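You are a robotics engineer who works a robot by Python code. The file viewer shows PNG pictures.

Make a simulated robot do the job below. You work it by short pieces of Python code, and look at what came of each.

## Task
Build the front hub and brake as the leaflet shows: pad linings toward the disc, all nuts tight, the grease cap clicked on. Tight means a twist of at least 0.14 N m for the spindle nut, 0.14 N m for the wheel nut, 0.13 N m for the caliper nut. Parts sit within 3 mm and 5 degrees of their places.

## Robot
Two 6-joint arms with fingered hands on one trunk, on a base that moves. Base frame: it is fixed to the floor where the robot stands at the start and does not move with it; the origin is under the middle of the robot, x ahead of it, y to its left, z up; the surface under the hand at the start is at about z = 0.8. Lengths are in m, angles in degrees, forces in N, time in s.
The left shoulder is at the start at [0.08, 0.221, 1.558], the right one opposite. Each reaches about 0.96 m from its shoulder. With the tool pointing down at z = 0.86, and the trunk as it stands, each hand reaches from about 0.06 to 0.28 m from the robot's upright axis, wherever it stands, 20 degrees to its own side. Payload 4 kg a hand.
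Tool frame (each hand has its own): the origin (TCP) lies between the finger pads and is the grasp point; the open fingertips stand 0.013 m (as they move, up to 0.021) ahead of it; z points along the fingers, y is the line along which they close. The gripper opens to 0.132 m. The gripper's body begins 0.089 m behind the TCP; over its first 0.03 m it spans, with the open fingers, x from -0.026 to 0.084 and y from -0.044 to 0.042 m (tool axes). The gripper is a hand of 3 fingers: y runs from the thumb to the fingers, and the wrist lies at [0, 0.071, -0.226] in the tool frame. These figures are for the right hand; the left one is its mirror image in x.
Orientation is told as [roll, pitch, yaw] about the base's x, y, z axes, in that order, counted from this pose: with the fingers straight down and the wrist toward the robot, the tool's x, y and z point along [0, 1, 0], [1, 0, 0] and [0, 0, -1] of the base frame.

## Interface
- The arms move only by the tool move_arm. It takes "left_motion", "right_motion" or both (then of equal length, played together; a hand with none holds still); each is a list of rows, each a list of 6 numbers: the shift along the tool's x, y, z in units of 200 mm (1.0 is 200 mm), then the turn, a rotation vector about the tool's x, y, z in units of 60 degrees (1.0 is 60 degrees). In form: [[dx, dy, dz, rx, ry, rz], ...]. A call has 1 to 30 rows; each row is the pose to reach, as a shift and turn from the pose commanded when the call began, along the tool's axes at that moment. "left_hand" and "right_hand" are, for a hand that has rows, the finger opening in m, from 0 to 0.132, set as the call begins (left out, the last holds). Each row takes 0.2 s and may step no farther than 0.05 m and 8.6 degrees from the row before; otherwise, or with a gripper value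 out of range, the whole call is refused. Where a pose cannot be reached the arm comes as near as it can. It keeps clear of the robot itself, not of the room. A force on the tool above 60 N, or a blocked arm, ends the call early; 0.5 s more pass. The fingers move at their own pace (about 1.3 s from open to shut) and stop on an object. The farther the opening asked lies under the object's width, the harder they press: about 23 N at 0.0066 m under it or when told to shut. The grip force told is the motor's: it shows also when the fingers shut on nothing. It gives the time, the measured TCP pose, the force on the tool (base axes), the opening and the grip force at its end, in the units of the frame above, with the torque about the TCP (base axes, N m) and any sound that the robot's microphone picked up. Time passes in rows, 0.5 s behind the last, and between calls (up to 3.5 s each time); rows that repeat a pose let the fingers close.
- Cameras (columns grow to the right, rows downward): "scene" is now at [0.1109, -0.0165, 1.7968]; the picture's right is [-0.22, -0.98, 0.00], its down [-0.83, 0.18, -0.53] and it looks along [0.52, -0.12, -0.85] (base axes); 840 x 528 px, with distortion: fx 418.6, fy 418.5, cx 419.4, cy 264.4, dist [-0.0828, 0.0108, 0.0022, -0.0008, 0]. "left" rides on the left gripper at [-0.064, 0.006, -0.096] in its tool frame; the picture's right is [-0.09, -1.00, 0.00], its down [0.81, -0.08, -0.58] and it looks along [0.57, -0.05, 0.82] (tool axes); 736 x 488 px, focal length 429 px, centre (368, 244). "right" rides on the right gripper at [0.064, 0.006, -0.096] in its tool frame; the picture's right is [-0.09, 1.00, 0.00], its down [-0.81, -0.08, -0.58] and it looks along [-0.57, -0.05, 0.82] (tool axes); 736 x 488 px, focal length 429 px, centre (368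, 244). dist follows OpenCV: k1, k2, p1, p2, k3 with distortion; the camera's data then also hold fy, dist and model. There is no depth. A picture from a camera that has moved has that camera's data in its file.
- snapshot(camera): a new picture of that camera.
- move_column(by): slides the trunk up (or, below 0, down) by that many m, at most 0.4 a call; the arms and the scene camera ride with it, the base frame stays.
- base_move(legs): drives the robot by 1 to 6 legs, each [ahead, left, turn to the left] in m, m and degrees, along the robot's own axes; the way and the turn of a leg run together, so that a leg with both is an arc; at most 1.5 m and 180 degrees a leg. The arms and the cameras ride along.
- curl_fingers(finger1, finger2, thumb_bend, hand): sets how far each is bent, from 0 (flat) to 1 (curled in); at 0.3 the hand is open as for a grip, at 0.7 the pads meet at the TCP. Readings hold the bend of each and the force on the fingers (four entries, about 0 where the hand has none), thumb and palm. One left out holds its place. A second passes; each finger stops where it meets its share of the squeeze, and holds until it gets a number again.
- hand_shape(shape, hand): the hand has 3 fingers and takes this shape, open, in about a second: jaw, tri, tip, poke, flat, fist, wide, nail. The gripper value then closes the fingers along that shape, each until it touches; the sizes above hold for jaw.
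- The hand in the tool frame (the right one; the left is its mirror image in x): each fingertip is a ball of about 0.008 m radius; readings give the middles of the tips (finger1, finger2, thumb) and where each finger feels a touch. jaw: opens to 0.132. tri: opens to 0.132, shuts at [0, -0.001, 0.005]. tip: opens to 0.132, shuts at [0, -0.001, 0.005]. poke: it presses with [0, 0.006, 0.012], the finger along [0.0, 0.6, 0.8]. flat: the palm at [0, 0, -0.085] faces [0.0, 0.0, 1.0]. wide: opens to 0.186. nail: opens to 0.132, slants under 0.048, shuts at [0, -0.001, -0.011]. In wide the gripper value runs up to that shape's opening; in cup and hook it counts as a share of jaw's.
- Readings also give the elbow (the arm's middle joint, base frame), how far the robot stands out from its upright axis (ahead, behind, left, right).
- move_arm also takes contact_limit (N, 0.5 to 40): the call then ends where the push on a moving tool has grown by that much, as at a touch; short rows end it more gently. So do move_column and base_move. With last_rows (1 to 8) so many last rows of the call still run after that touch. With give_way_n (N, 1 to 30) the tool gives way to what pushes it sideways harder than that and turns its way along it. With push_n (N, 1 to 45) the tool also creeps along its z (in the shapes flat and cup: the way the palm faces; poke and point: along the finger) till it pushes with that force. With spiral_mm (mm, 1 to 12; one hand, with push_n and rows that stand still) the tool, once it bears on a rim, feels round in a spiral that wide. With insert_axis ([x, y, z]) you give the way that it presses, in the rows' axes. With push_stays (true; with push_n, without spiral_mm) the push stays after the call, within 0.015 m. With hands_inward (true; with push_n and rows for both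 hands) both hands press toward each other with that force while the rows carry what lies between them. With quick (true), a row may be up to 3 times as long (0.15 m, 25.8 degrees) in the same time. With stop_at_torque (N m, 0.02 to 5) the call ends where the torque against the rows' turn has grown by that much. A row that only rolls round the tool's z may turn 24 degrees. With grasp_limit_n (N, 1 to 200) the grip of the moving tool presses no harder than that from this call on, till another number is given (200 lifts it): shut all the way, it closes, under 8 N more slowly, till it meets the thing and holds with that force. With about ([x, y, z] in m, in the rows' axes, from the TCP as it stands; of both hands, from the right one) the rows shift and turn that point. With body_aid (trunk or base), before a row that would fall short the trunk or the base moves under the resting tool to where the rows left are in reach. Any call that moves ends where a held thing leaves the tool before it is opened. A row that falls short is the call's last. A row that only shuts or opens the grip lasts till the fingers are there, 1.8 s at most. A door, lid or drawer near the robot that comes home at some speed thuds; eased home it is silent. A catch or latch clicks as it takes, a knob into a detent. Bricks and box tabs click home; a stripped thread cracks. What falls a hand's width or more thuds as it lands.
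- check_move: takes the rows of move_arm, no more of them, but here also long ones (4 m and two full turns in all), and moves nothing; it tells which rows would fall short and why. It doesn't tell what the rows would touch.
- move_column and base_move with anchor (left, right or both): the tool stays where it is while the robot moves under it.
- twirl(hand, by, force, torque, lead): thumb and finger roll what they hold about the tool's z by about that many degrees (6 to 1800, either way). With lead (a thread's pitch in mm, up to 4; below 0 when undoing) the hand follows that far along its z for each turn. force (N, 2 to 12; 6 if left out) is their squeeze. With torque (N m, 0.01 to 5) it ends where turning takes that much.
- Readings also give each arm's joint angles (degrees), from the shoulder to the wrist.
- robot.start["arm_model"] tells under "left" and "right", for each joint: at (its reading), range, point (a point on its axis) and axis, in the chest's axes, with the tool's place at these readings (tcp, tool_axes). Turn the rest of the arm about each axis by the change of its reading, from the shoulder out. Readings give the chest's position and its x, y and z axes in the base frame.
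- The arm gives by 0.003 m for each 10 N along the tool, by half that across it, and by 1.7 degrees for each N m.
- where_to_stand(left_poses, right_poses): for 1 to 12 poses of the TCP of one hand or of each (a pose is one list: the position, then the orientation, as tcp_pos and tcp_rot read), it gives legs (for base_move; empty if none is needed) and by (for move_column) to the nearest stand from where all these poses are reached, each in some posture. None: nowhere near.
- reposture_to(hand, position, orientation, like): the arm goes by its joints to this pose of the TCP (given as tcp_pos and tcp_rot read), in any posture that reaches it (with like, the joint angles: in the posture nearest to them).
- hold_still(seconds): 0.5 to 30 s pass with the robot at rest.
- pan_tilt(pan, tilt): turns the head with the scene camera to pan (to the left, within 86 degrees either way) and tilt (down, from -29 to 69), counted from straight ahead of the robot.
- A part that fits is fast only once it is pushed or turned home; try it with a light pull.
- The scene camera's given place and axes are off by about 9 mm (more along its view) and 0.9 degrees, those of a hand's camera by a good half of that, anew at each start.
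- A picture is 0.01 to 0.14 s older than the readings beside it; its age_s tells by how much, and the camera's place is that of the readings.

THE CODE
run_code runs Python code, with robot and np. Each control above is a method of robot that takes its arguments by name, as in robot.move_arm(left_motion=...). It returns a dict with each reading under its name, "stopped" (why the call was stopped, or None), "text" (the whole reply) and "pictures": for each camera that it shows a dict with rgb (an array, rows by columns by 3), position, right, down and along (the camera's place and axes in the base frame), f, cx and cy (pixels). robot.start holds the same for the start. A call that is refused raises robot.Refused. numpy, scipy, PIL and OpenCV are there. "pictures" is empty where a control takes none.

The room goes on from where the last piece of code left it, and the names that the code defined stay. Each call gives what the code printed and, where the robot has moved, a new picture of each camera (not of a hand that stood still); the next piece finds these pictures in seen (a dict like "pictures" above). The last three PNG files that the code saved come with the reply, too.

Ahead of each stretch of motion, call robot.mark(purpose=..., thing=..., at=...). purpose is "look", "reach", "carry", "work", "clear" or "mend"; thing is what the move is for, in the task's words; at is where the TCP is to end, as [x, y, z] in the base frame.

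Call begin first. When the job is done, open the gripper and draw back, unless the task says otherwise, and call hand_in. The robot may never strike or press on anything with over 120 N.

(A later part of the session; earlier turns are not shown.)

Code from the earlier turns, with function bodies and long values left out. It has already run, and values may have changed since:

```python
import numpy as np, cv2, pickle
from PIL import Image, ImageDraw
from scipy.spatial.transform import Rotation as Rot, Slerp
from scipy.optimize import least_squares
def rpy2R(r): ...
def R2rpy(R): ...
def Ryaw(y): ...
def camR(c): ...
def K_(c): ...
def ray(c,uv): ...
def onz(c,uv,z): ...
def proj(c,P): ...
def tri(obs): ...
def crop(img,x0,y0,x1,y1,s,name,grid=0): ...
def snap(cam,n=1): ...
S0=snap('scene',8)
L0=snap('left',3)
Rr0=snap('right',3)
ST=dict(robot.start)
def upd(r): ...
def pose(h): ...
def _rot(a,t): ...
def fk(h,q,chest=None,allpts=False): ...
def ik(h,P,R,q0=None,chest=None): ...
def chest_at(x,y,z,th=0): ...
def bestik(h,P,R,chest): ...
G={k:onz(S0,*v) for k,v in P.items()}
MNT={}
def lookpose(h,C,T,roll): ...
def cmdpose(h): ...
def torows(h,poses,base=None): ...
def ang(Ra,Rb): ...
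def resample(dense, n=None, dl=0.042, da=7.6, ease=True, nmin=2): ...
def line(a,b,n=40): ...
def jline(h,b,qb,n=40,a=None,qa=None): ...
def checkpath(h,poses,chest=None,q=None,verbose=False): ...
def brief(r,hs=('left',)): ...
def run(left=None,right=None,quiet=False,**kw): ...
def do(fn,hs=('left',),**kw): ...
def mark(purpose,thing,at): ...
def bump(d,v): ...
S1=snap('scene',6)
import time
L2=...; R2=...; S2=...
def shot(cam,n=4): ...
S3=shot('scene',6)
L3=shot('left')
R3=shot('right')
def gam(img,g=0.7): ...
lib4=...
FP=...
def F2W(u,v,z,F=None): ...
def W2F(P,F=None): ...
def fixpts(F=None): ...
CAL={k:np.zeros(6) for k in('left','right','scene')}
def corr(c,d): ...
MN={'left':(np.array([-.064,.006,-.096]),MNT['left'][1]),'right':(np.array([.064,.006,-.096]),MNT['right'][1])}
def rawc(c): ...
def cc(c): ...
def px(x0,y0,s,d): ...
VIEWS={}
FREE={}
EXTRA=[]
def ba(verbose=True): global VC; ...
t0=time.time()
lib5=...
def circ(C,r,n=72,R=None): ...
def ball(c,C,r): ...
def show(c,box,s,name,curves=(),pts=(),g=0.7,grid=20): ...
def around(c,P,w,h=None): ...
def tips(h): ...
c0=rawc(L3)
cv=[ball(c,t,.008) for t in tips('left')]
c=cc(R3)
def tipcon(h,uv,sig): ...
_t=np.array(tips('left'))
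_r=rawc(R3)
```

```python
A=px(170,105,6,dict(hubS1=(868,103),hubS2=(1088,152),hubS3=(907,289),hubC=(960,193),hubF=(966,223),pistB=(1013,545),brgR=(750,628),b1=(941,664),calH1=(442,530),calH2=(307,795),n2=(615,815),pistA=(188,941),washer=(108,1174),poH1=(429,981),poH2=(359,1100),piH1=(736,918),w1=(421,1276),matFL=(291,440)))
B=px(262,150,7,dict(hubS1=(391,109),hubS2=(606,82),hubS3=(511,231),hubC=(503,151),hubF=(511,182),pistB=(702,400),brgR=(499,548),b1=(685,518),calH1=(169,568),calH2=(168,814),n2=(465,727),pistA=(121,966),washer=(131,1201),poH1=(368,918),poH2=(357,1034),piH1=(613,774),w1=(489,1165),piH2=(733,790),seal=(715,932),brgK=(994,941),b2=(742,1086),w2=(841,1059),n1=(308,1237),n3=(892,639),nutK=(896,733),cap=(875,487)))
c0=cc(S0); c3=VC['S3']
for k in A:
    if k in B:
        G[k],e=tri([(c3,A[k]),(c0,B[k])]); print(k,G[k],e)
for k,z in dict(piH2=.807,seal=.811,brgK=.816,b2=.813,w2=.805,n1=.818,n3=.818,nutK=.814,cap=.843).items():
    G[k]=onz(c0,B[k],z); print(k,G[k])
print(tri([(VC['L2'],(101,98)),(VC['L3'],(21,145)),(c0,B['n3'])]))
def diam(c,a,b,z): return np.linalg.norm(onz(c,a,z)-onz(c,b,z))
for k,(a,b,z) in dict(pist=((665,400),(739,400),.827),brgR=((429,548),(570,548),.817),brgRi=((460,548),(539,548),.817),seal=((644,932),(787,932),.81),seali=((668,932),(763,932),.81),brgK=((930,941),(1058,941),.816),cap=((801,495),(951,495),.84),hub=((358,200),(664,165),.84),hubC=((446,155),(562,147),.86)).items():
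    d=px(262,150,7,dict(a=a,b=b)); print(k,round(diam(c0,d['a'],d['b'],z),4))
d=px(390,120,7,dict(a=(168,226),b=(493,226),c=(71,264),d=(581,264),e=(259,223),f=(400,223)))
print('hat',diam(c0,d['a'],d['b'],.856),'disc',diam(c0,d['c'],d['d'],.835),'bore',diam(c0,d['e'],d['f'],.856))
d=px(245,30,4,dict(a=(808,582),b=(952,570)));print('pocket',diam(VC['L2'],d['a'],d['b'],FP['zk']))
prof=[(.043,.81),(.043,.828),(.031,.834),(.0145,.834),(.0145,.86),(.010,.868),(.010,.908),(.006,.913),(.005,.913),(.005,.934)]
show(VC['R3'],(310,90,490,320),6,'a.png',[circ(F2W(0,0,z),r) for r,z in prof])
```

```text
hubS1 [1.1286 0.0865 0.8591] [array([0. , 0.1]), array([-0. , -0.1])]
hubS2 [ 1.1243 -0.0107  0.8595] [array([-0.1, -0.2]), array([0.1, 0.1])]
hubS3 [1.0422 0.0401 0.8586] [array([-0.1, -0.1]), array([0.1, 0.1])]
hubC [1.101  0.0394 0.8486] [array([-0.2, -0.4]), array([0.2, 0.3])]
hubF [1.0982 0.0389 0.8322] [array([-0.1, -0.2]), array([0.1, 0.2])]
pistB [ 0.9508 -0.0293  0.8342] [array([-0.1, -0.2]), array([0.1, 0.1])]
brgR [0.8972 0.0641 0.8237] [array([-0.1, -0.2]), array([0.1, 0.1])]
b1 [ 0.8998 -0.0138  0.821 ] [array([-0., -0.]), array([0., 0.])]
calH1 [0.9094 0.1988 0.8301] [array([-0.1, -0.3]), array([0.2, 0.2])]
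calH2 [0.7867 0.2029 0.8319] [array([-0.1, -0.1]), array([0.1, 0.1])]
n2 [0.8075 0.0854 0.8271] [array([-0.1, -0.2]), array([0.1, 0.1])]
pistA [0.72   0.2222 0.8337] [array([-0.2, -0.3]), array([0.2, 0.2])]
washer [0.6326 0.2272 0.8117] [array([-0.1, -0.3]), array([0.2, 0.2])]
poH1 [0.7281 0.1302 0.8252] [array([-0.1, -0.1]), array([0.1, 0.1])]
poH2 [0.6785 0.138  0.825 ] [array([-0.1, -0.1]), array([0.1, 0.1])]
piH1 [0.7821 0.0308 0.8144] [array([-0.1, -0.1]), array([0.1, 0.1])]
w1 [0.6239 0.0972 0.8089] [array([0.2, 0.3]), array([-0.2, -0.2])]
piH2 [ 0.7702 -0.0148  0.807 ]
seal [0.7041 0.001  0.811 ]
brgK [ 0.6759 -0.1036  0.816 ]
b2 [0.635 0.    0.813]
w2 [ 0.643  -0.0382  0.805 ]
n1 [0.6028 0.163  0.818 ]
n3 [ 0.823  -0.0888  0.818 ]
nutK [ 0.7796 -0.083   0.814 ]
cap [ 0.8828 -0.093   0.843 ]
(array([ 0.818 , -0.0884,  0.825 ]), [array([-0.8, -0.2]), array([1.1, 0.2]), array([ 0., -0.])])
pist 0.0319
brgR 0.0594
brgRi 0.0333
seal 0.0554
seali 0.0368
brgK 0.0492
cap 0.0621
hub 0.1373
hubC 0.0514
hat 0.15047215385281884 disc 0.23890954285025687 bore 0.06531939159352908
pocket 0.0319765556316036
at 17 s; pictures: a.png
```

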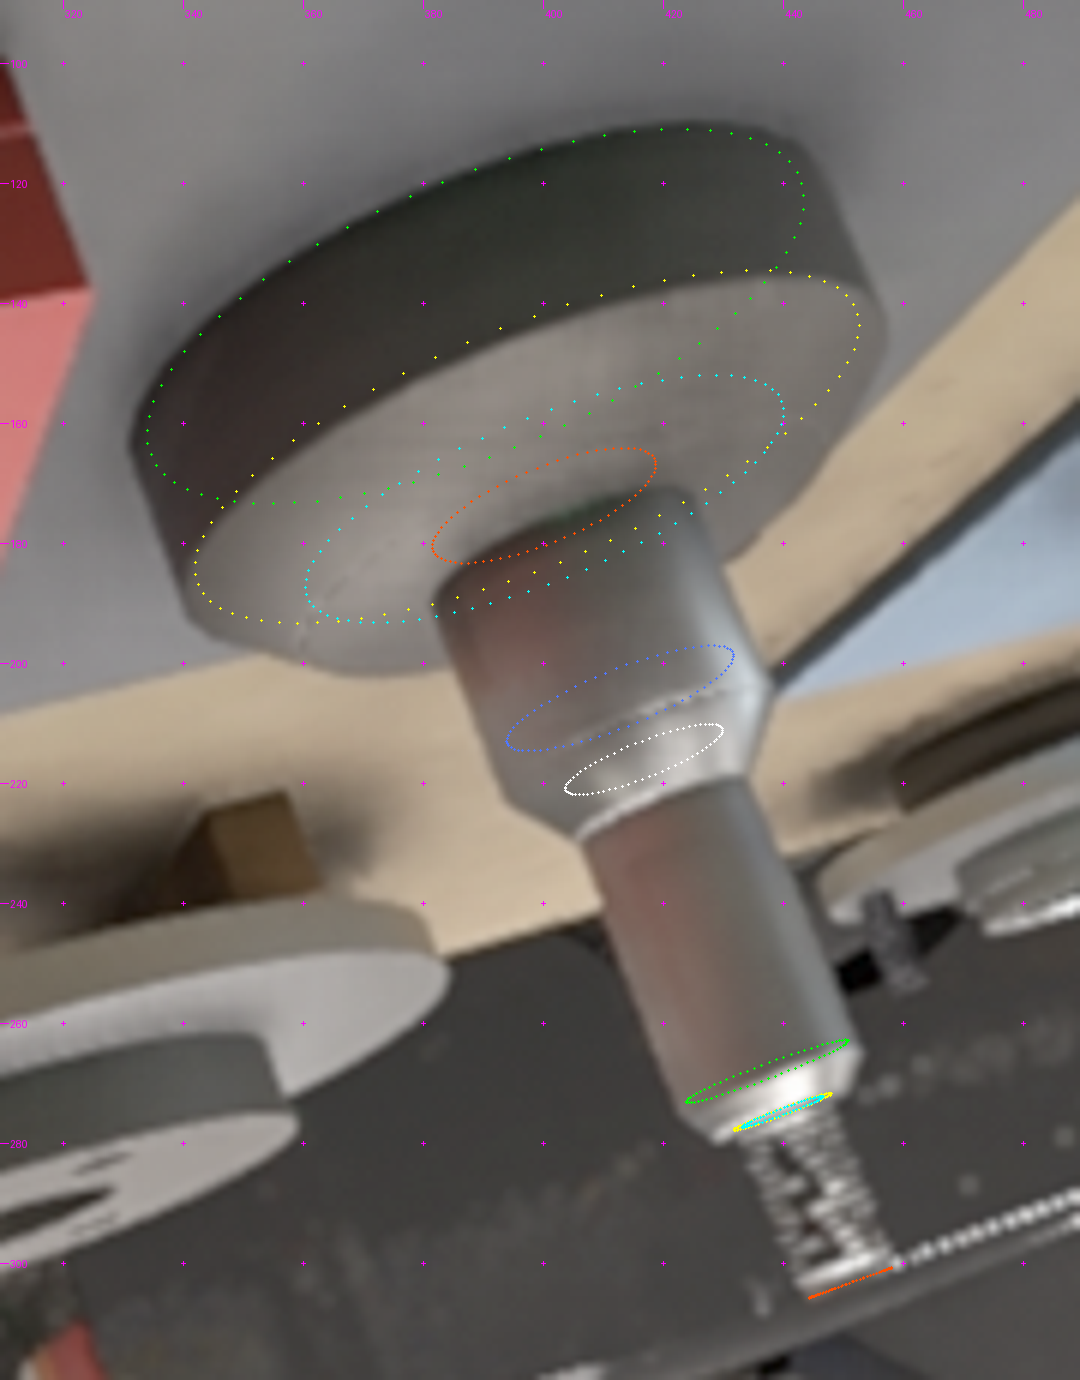

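```python
lib6=r'''
from scipy.ndimage import map_coordinates, gaussian_filter
def smooth_path(wps,rad=0.03):
    # wps: list of (p,R); polyline with rounded corners
    P=[np.array(w[0],float) for w in wps]; dense=[]; s=[0]
    for a,b,pa,pb in zip(wps[:-1],wps[1:],P[:-1],P[1:]): s.append(s[-1]+max(np.linalg.norm(pb-pa),1e-6))
    sl=Slerp(s,Rot.from_matrix([w[1] for w in wps])); pts=[(0,P[0])]
    for i in range(1,len(P)-1):
        la,lb=s[i]-s[i-1],s[i+1]-s[i]; ra=min(rad,la*.5); rb=min(rad,lb*.5)
        A=P[i]+(P[i-1]-P[i])*ra/la; B=P[i]+(P[i+1]-P[i])*rb/lb
        for t in np.linspace(0,1,12): pts.append((s[i]-ra+(ra+rb)*t,(1-t)**2*A+2*t*(1-t)*P[i]+t*t*B))
    pts.append((s[-1],P[-1]))
    ss=np.array([p[0] for p in pts])+np.arange(len(pts))*1e-9; PP=np.array([p[1] for p in pts])
    return [(np.array([np.interp(x,ss,PP[:,k]) for k in range(3)]),sl(min(x,s[-1])).as_matrix()) for x in np.linspace(0,s[-1],300)]
def plan(wps,h='left',rad=0.03,**kw):
    ps=resample(smooth_path([cmdpose(h)]+list(wps),rad),**kw)
    cp=checkpath(h,ps)
    return ps,cp
def go(wps,h='left',rad=0.03,dl=0.042,da=7.6,nmin=2,check=True,**kw):
    ps,cp=plan(wps,h,rad,dl=dl,da=da,nmin=nmin)
    if check:
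        assert cp['err']<2 and cp['jump']<25,cp
        if len(ps)>3:
            t=robot.check_move(**{h+'_motion':torows(h,ps[:30])})['text']; assert t.startswith('every'),t
    while len(ps)>30:
        run(**{h:ps[:30]},quiet=True,**kw); ps=ps[30:]
    return run(**{h:ps},**kw)
def WP(P,yaw): return (np.array(P,float),Ryaw(yaw))
def up(P,z): return np.array([P[0],P[1],z])
def edges(c,uv,nrm,w,pol=0,sig=0.8):
    key='_f%.1f'%sig
    if key not in c: c[key]=gaussian_filter((c['rgb']/255.)**0.7*255,(sig,sig,0))
    im=c[key]; t=np.arange(-w-1,w+1.01,0.25); X=uv[:,None,:]+t[None,:,None]*nrm[:,None,:]
    v=np.stack([map_coordinates(im[...,k],[X[...,1],X[...,0]],order=1,mode='nearest') for k in range(3)],-1)
    g=(v[:,4:]-v[:,:-4]); m=np.linalg.norm(g,axis=-1); tt=t[2:-2]
    pol=np.broadcast_to(pol,len(uv))[:,None]; m=np.where((pol==0)|(g.sum(-1)*pol>0),m,0)
    i=(m*np.exp(-(tt/(1.5*w))**2)).argmax(1); ok=(i>1)&(i<m.shape[1]-2); i=np.clip(i,2,m.shape[1]-3); k=np.arange(len(uv))
    a,b,d=m[k,i-2],m[k,i],m[k,i+2]; den=a-2*b+d
    off=tt[i]+0.5*np.clip(np.where(den<-1e-6,.5*(a-d)/np.minimum(den,-1e-6),0),-1,1)
    ins=(uv[:,0]>3)&(uv[:,1]>3)&(uv[:,0]<im.shape[1]-4)&(uv[:,1]<im.shape[0]-4)
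    return off,b*ok*ins
def fitcurves(model,x0,ws=(6,3,2),thr=6,prior=None):
    # model(x)-> list of (cam, Nx3 polyline, polarity)
    x=np.array(x0,float); x00=x.copy()
    for w in ws:
        obs=[]
        for c,P,pol in model(x):
            uv=proj(c,P); T=np.gradient(uv,axis=0); n=np.c_[T[:,1],-T[:,0]]; n/=np.linalg.norm(n,axis=1)[:,None]
            off,st=edges(c,uv,n,w,pol); obs.append((uv+n*off[:,None],n,(st>thr)*1.))
        def f(y):
            r=[((proj(c,P)-o[0])*o[1]).sum(1)*o[2] for (c,P,_),o in zip(model(y),obs)]
            if prior is not None: r.append((y-x00)/np.array(prior))
            return np.concatenate(r)
        s=least_squares(f,x,loss='cauchy',f_scale=max(.4,w/5),x_scale='jac',diff_step=None); x=s.x
    r=f(x); wts=np.concatenate([o[2] for o in obs]); r=r[:len(wts)][wts>0]
    return x,'inl %d/%d med %.2f'%((np.abs(r)<.7).sum(),len(wts),np.median(np.abs(r)))
def arc(C,r,a0=0,a1=360,n=60,R=None):
    t=np.radians(np.linspace(a0,a1,n)); P=np.c_[r*np.cos(t),r*np.sin(t),0*t]
    return np.array(C)+(P if R is None else P@R.T)
def azim(c,C): d=c['position']-np.array(C); return np.degrees(np.arctan2(d[1],d[0]))
def totool(P,c): p,R=ctool(c); return R.T@(np.array(P)-p)
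def ctool(c,h='left'):
    # tool pose that goes with a calibrated hand camera
    m=MN[h]; d=CAL[h]; Rm=m[1]@Rot.from_rotvec(d[3:]).as_matrix(); pm=m[0]+m[1]@d[:3]
    R=camR(c)@Rm.T; return c['position']-R@pm,R
def look(cam='left',n=3):
    c=shot(cam,n); o=cc(c); o['raw']=c; return o
'''
open('lib6.py','w').write(lib6); exec(lib6)
for k in ('seal','brgK','b2','w2','n1','nutK','cap'):
    G[k]=onz(c0,B[k],dict(seal=.817,brgK=.823,b2=.821,w2=.809,n1=.826,nutK=.819,cap=.85)[k])
G['n3']=np.array([.818,-.0884,.826])
T=up(G['pistB'],0.885)
mark('reach','piston',up(T,0.834))
go([WP(up(T,0.94)+[-0.005,-0.03,0],103),WP(T,104)],left_hand=0.056)
c=look(); LB=c
show(c,(150,0,600,380),3,'a.png',[circ(G['pistB'],.015),circ(up(G['pistB'],.807),.015)])
```

```text
t=19.8 stopped=None
 left pos [0.9507, -0.0309, 0.8844] rot [0.2, -0.1, 103.8] F [-0.4, -0.2, 0.1] T [-0.02, 0.02, 0.01] open 0.0557 grip 0.0
 left joints allow a turn about the tool's z of: [30.0, -80.0]
at 20 s; pictures: scene, left, a.png
```

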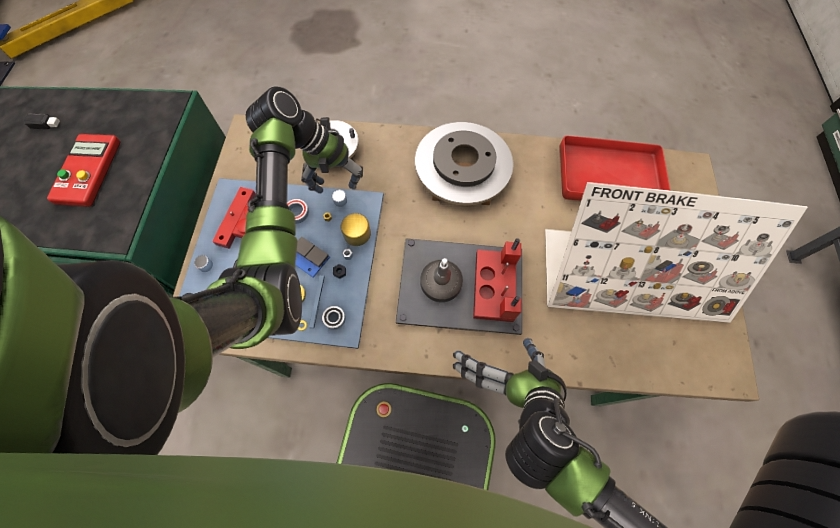

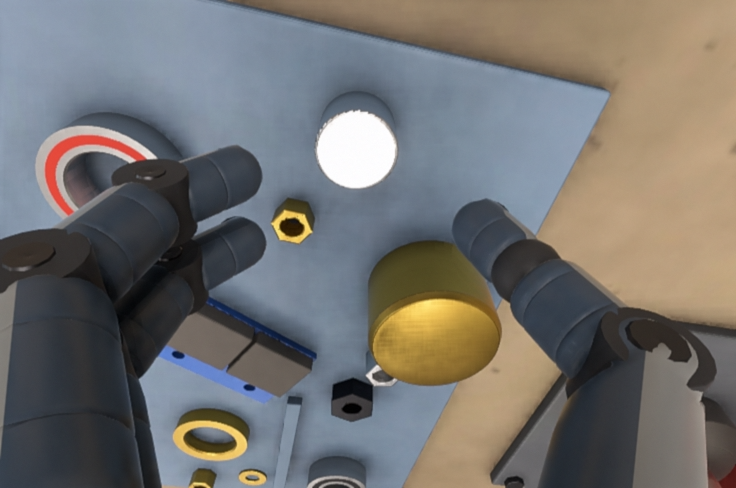

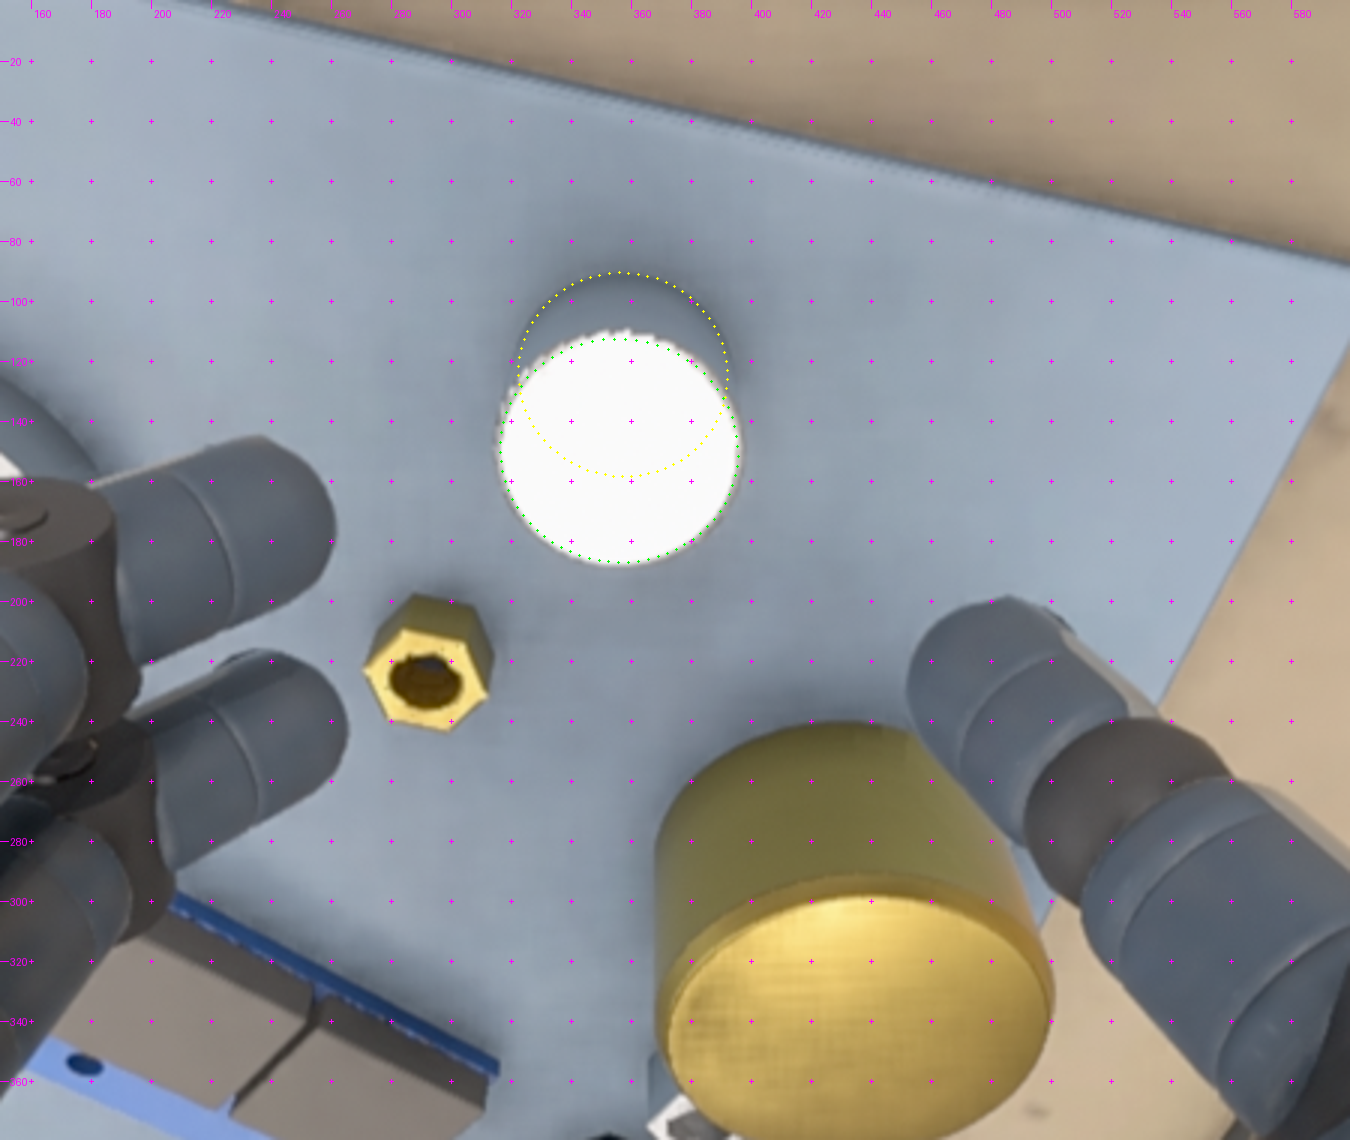

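```python
print(ST['left_fingertips'],ST['left_bend'])
S4=look('scene',4)
c=LB
def m(x): 
    a=azim(c,x[:3])
    return [(c,arc(x[:3],x[3],a+90,a+270),0),(S4,arc(x[:3],x[3],100,380),0),(c0,arc(x[:3],x[3],-90,90),0)]
print(fitcurves(m,np.r_[G['pistB'],.0152],ws=(3,2)))
crop(gam(LB['rgb']),160,340,420,488,6,'a.png',10)
crop(gam(R3['rgb']),560,0,736,180,7,'b.png',10)
crop(gam(S4['rgb']),280,190,390,350,8,'c.png',10)
```

```text
[[-0.0125, 0.0357, 0.005], [0.012, 0.036, 0.0046], [0.0008, -0.037, 0.0042]] [0.53, 0.53, 0.53]
(array([ 0.951 , -0.0291,  0.8356,  0.0148]), 'inl 167/180 med 0.18')
at 20 s; pictures: a.png, b.png, c.png
```

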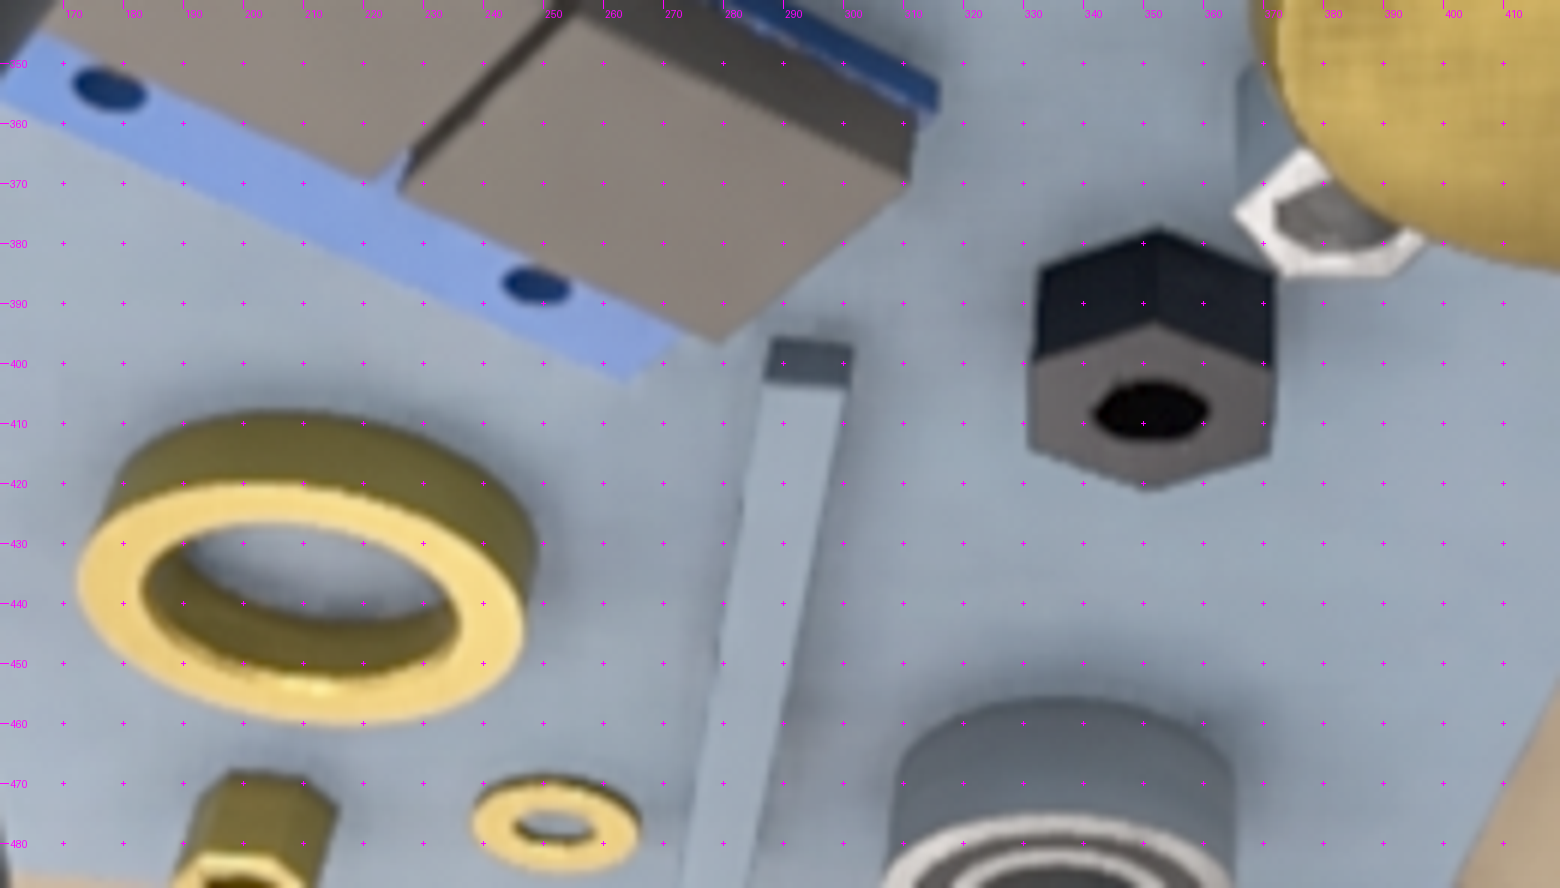

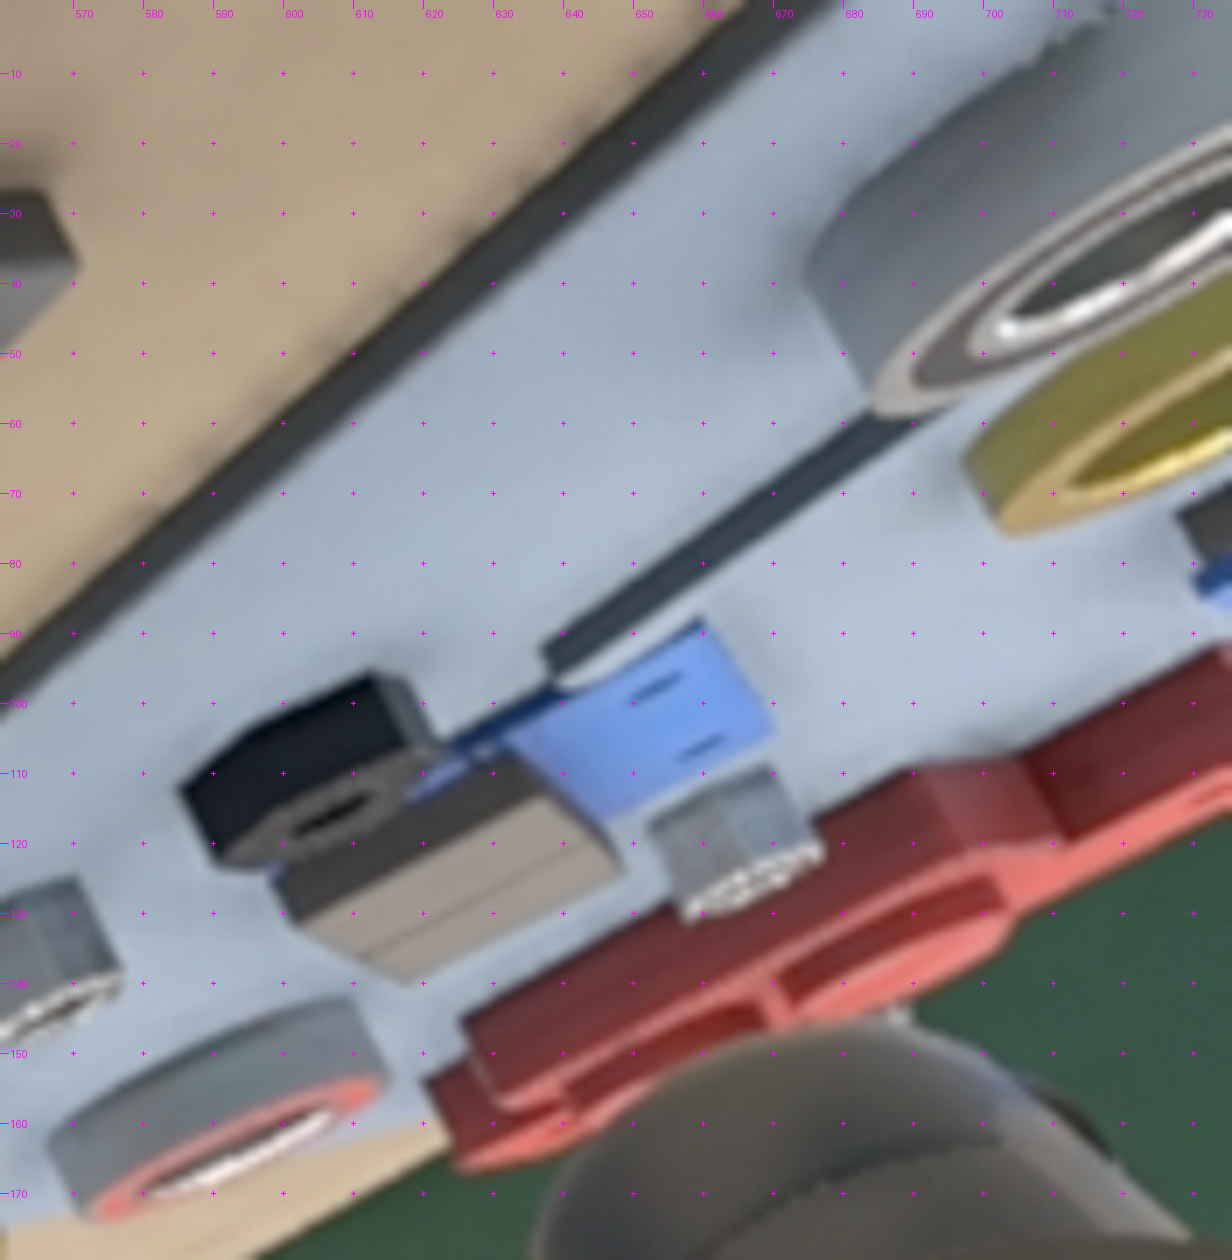

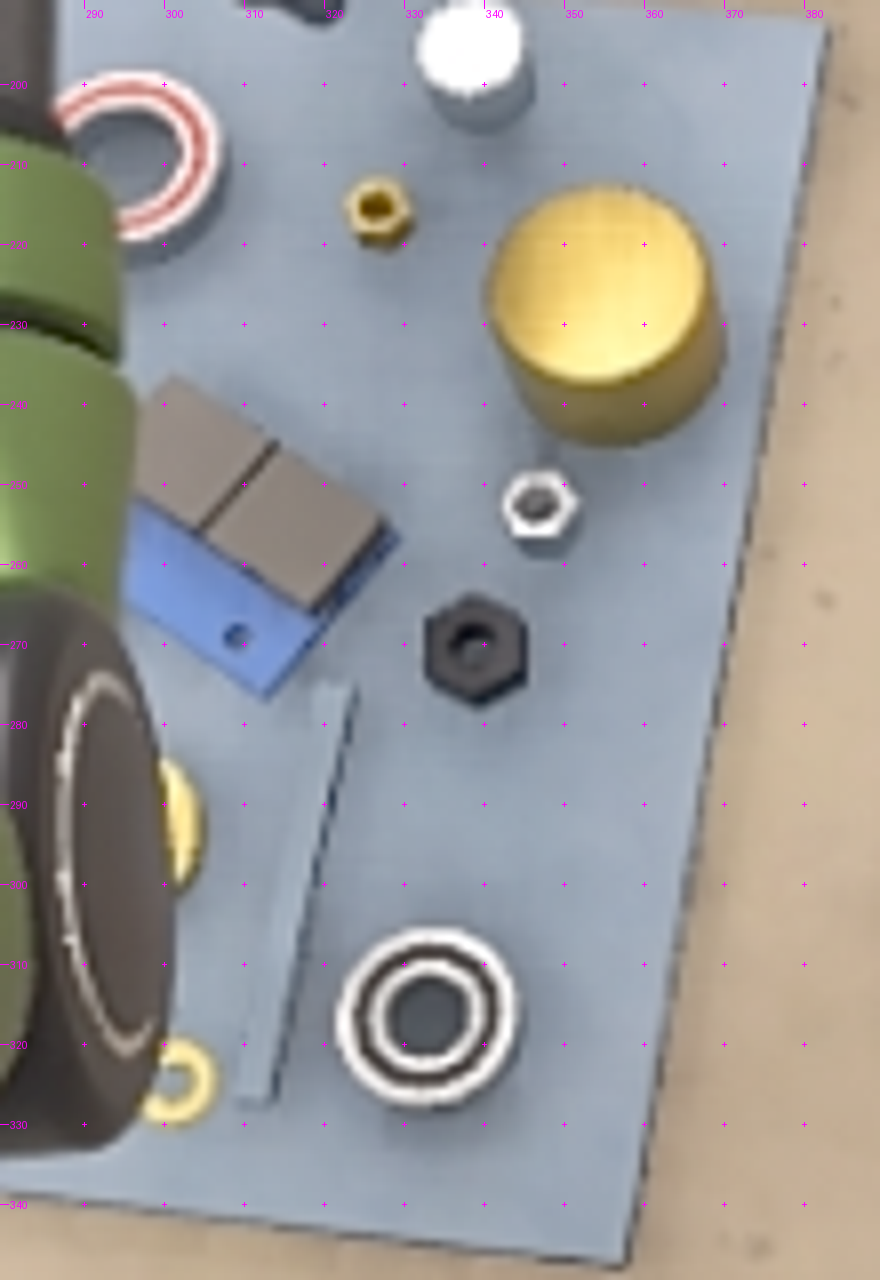

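```python
def m(x): return [(VC['L2'],arc(F2W(FP['ou'],FP['ov'],x[0]),x[1],150,230),0),(VC['R2'],arc(F2W(-FP['ou'],FP['ov'],x[0]),x[1],-10,60),0)]+[(VC[v],arc(F2W(s*FP['ou'],FP['ov'],FP['zk']),x[1]),0) for v in('L2','L3','R2') for s in(1,-1)]
print('pocket',fitcurves(m,[.819,.016],ws=(4,2)))
def corr_cmd(c,h='left'):
    # offset between where the tool is (by camera c) and where it was told to be
    return ctool(c,h)[0]-cmdpose(h)[0]
def still(n=1,h='left',**kw): return run(**{h:[cmdpose(h)]*n},**kw)
print(corr_cmd(LB))
T=np.array([0.951,-0.0291,0.836])
mark('reach','piston',T)
go([WP(T-corr_cmd(LB)*0.5,104)],dl=0.025)
r=still(1,left_hand=0.0,grasp_limit_n=12)
print(r['left_fingertips'],r['left_finger forces'])
c=look(); LG=c
```

```text
pocket (array([0.8196, 0.016 ]), 'inl 450/480 med 0.23')
[-0.0005 -0.0023 -0.0005]
t=20.7 stopped=None
 left pos [0.9493, -0.0282, 0.8359] rot [0.2, -0.1, 103.8] F [-0.2, -1.0, 0.4] T [0.03, -0.01, -0.02] open 0.0557 grip 0.0
 left joints allow a turn about the tool's z of: [60.0, -80.0]
t=23.0 stopped=None
 left pos [0.9495, -0.0281, 0.836] rot [0.2, -0.1, 103.8] F [-0.1, -0.2, 0.5] T [-0.02, 0.0, -0.02] open 0.0231 grip 9.1
 left_mean force: [-0.1, -0.27, 0.1]
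 left_touch: [[-0.0089, 0.0164, 0.0036], [0.0083, 0.016, 0.0051], [-0.0006, -0.0134, 0.0045]]
 right_mean force: [-0.13, -0.24, 0.03]
 left joints allow a turn about the tool's z of: [60.0, -80.0]
[[-0.0118, 0.0217, 0.0044], [0.0123, 0.0206, 0.0053], [-0.0001, -0.0194, 0.0036]] [4.7, 3.7, 0.1, 0.1, 8.5, 0.0]
at 23 s; pictures: scene, left
```

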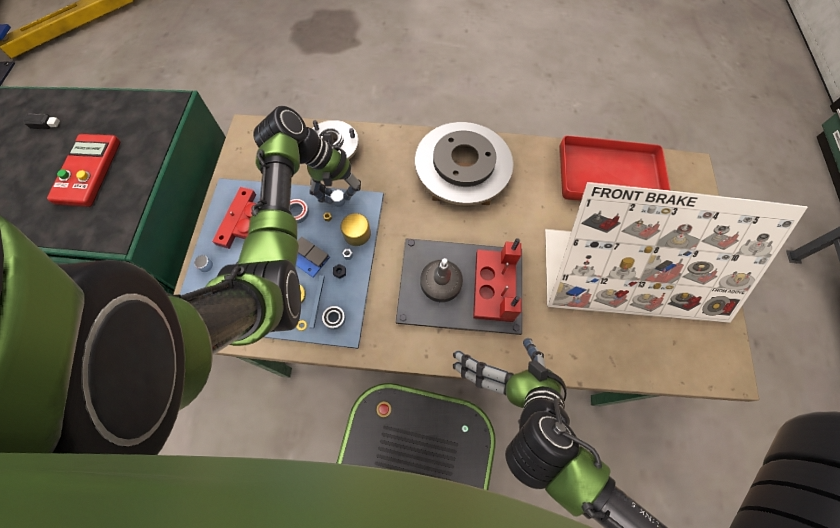

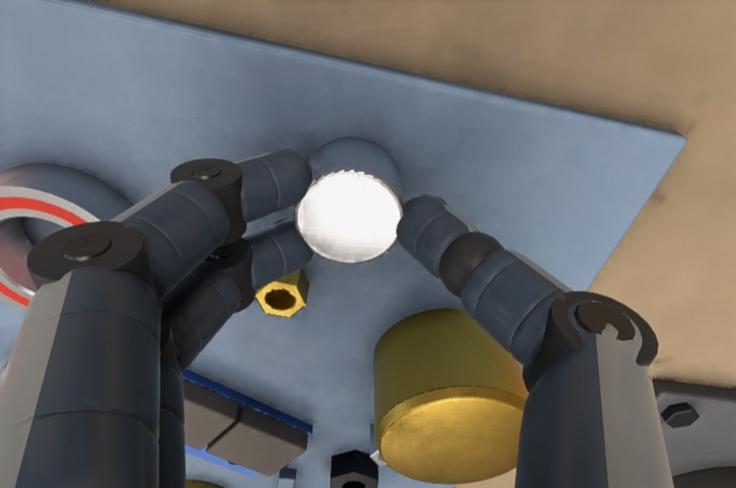

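```python
def m(x):
    a=azim(LG,x[:3]); return [(LG,arc(x[:3],.015,a+115,a+245),0),(LG,arc(up(x,x[3]),.015,a-55,a+55),0)]
x,q=fitcurves(m,[.951,-.029,.835,.807],ws=(8,3,2)); print(x,q,totool(x[:3],LG))
def ontool(c,uv,xt):
    p,R=ctool(c); d=R.T@ray(c,uv)[0]; o=R.T@(c['position']-p); return o+d*(xt-o[0])/d[0]
print('finger joints',ontool(LG,(206,173),-.021),ontool(LG,(87,247),-.022),'thumb',ontool(LG,(470,250),-.008),ontool(LG,(603,318),-.012))
PF=F2W(FP['ou'],FP['ov'],FP['zk']); PN=F2W(-FP['ou'],FP['ov'],FP['zk'])
held=totool(x[:3],LG)
T=up(PF-Ryaw(68)@held,0.875)
mark('carry','piston',up(T,0.848))
p=cmdpose('left')[0]
go([WP(up(p,0.90),102),WP([0.89,-0.22,0.975],88),WP(up(T,0.965),70),WP(T,68)],rad=0.05)
c=look(); H1=c; RH=look('right')
p,R=ctool(c); pc=p+R@held
show(c,(150,0,600,380),3,'a.png',[circ(pc,.015),circ(pc-[0,0,.028],.015),circ(PF,.016),circ(PN,.016)])
```

```text
[ 0.9473 -0.0258  0.8324  0.8039] inl 44/120 med 0.89 [0.0012 0.003  0.0038]
finger joints [-0.021   0.0361 -0.0143] [-0.022   0.046  -0.0453] thumb [-0.008  -0.0265 -0.0188] [-0.012  -0.0464 -0.0439]
t=24.3 stopped=stopped in row 5 (left hand): the held thing left the tool; the commanded pose is now the measured one
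 left pos [0.9398, -0.0644, 0.9129] rot [0.0, -0.2, 99.5] F [0.3, -0.4, -0.2] T [-0.02, 0.01, 0.01] open 0.0034 grip 0.1
 left joints allow a turn about the tool's z of: [20.0, -80.0]
 stopped in row 5 (left hand): the held thing left the tool; the commanded pose is now the measured one
at 24 s; pictures: scene, left, a.png
```

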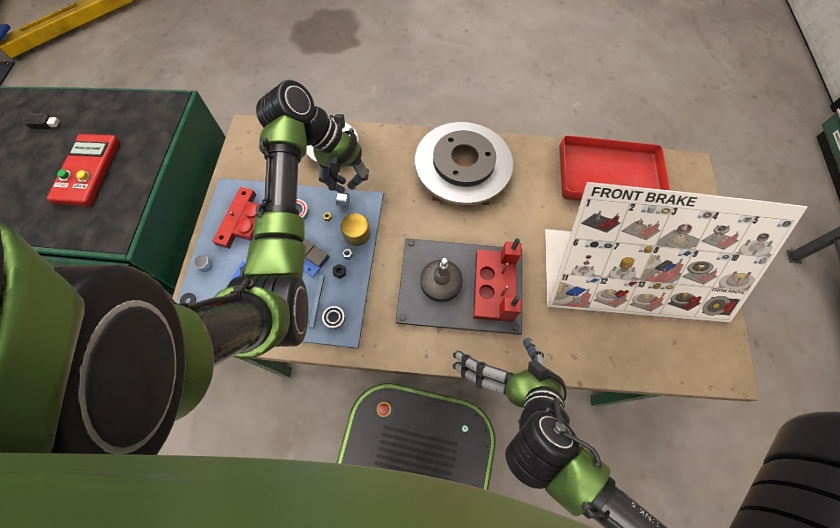

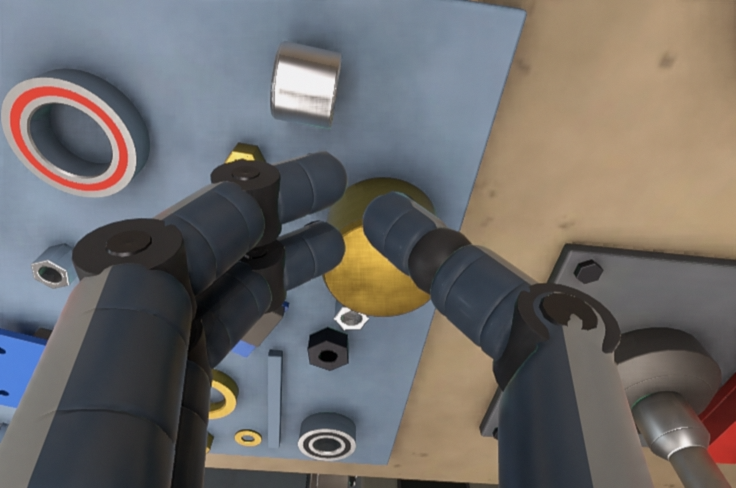

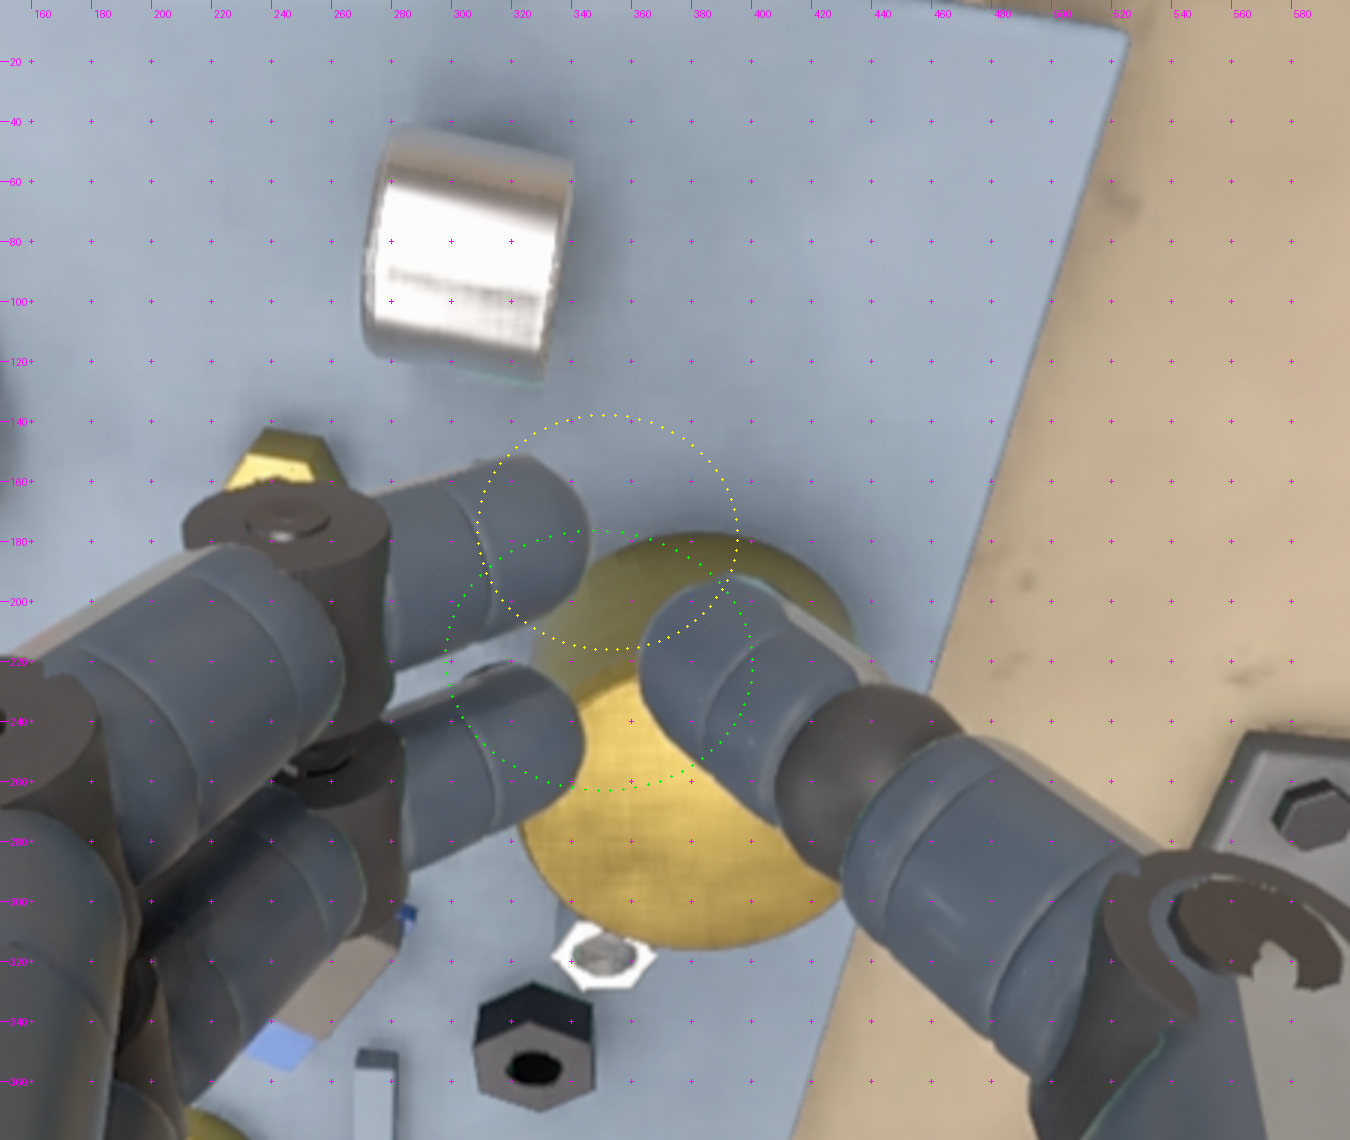

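```python
S5=look('scene',6); c=H1
def cylcurves(c,C,yaw,r,L):
    a=np.array([np.cos(np.radians(yaw)),np.sin(np.radians(yaw)),0]); b=np.cross([0,0,1],a); R=np.c_[b,[0,0,1],a]
    return [circ(C+s*a*L/2,r,R=R) for s in(1,-1)]
C,e=tri([(H1,(305.5,83.5)),(S5,(342,198.5))]); print(C,e)
C=onz(H1,(305.5,83.5),0.823); print(C)
show(H1,(250,20,360,140),8,'a.png',cylcurves(H1,C,92,.015,.024),grid=10)
show(S5,(320,180,370,225),20,'b.png',cylcurves(H1,C,92,.015,.024),grid=10)
show(LG,(270,120,440,290),6,'c.png',[circ([.9505,-.027,.832],.015),circ([.9505,-.027,.808],.015)],grid=10)
```

```text
[ 0.9497 -0.0372  0.8245] [array([ 0., -0.]), array([-0., -0.])]
[ 0.9493 -0.0371  0.823 ]
at 24 s; pictures: a.png, b.png, c.png
```

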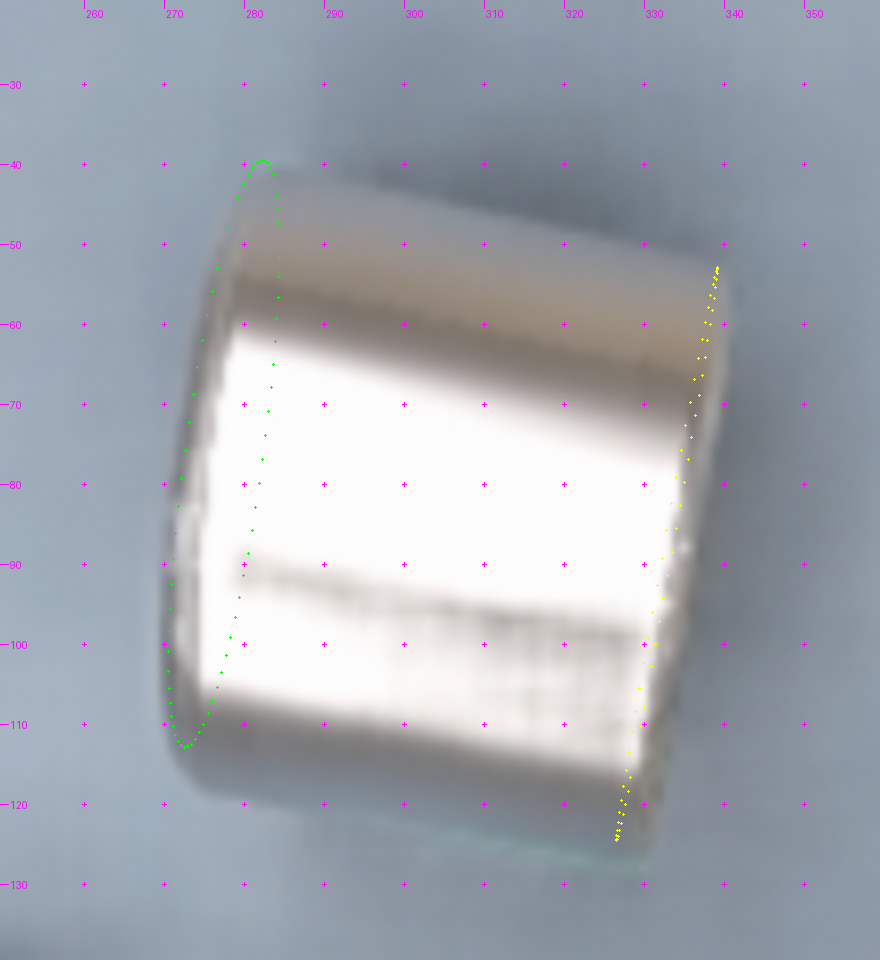

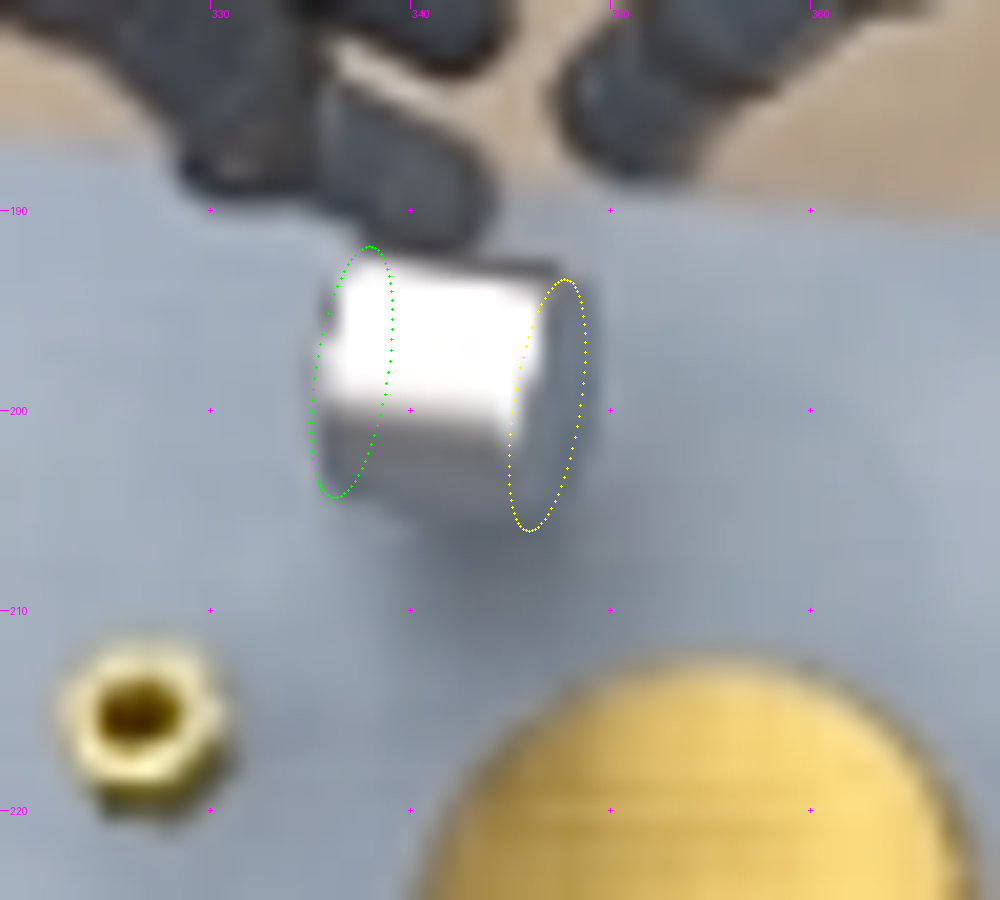

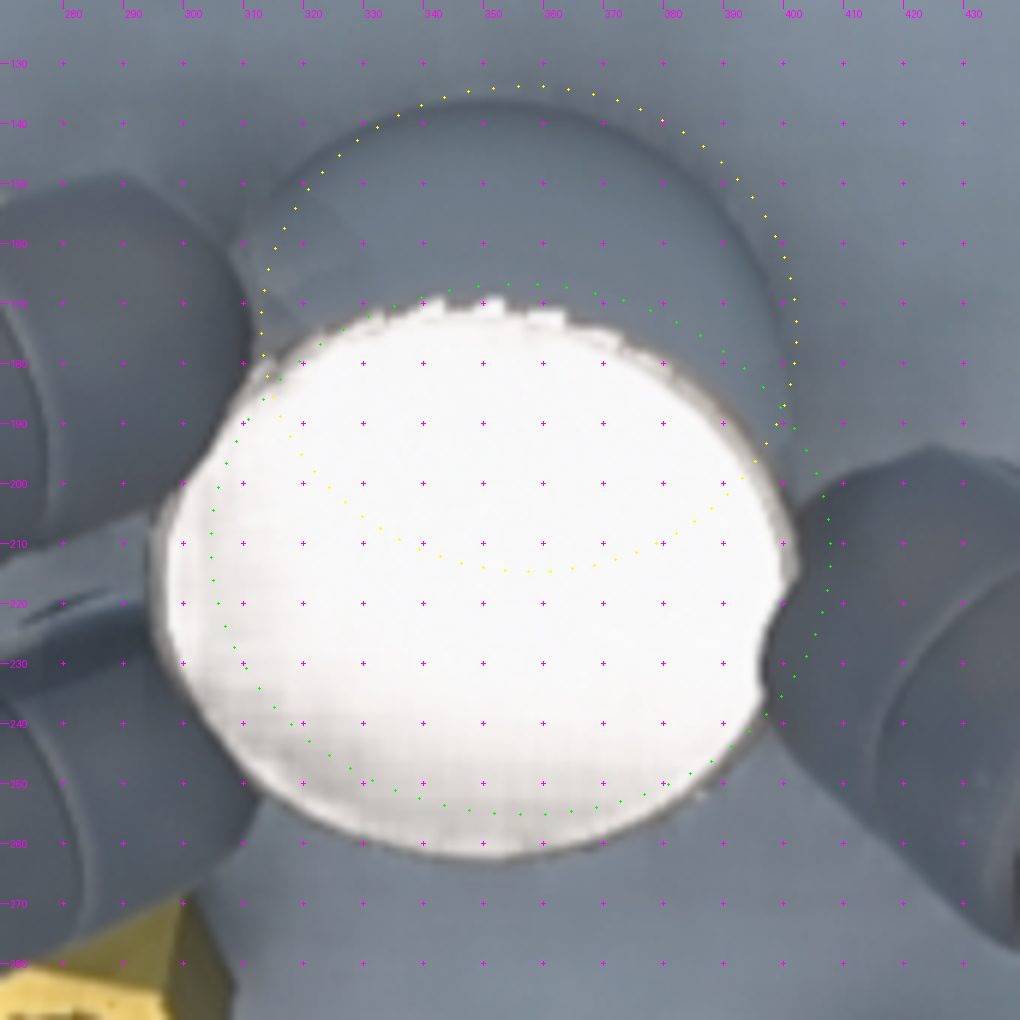

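```python
mark('mend','piston',[0.9495,-0.0375,0.828])
r=do('hand_shape',shape='tip',hand='left')
print(r['left_fingertips'],r['left_bend'])
```

```text
t=25.2 stopped=None
 left pos [0.9411, -0.0646, 0.9122] rot [-0.1, -0.3, 99.6] F [0.9, 0.1, -1.6] T [0.01, -0.02, 0.04] open 0.1307 grip 0.0
[[-0.0122, 0.0708, 0.0067], [0.0117, 0.0703, 0.007], [0.0004, -0.0701, 0.0063]] [0.32, 0.32, 0.31]
at 25 s; pictures: scene, left
```

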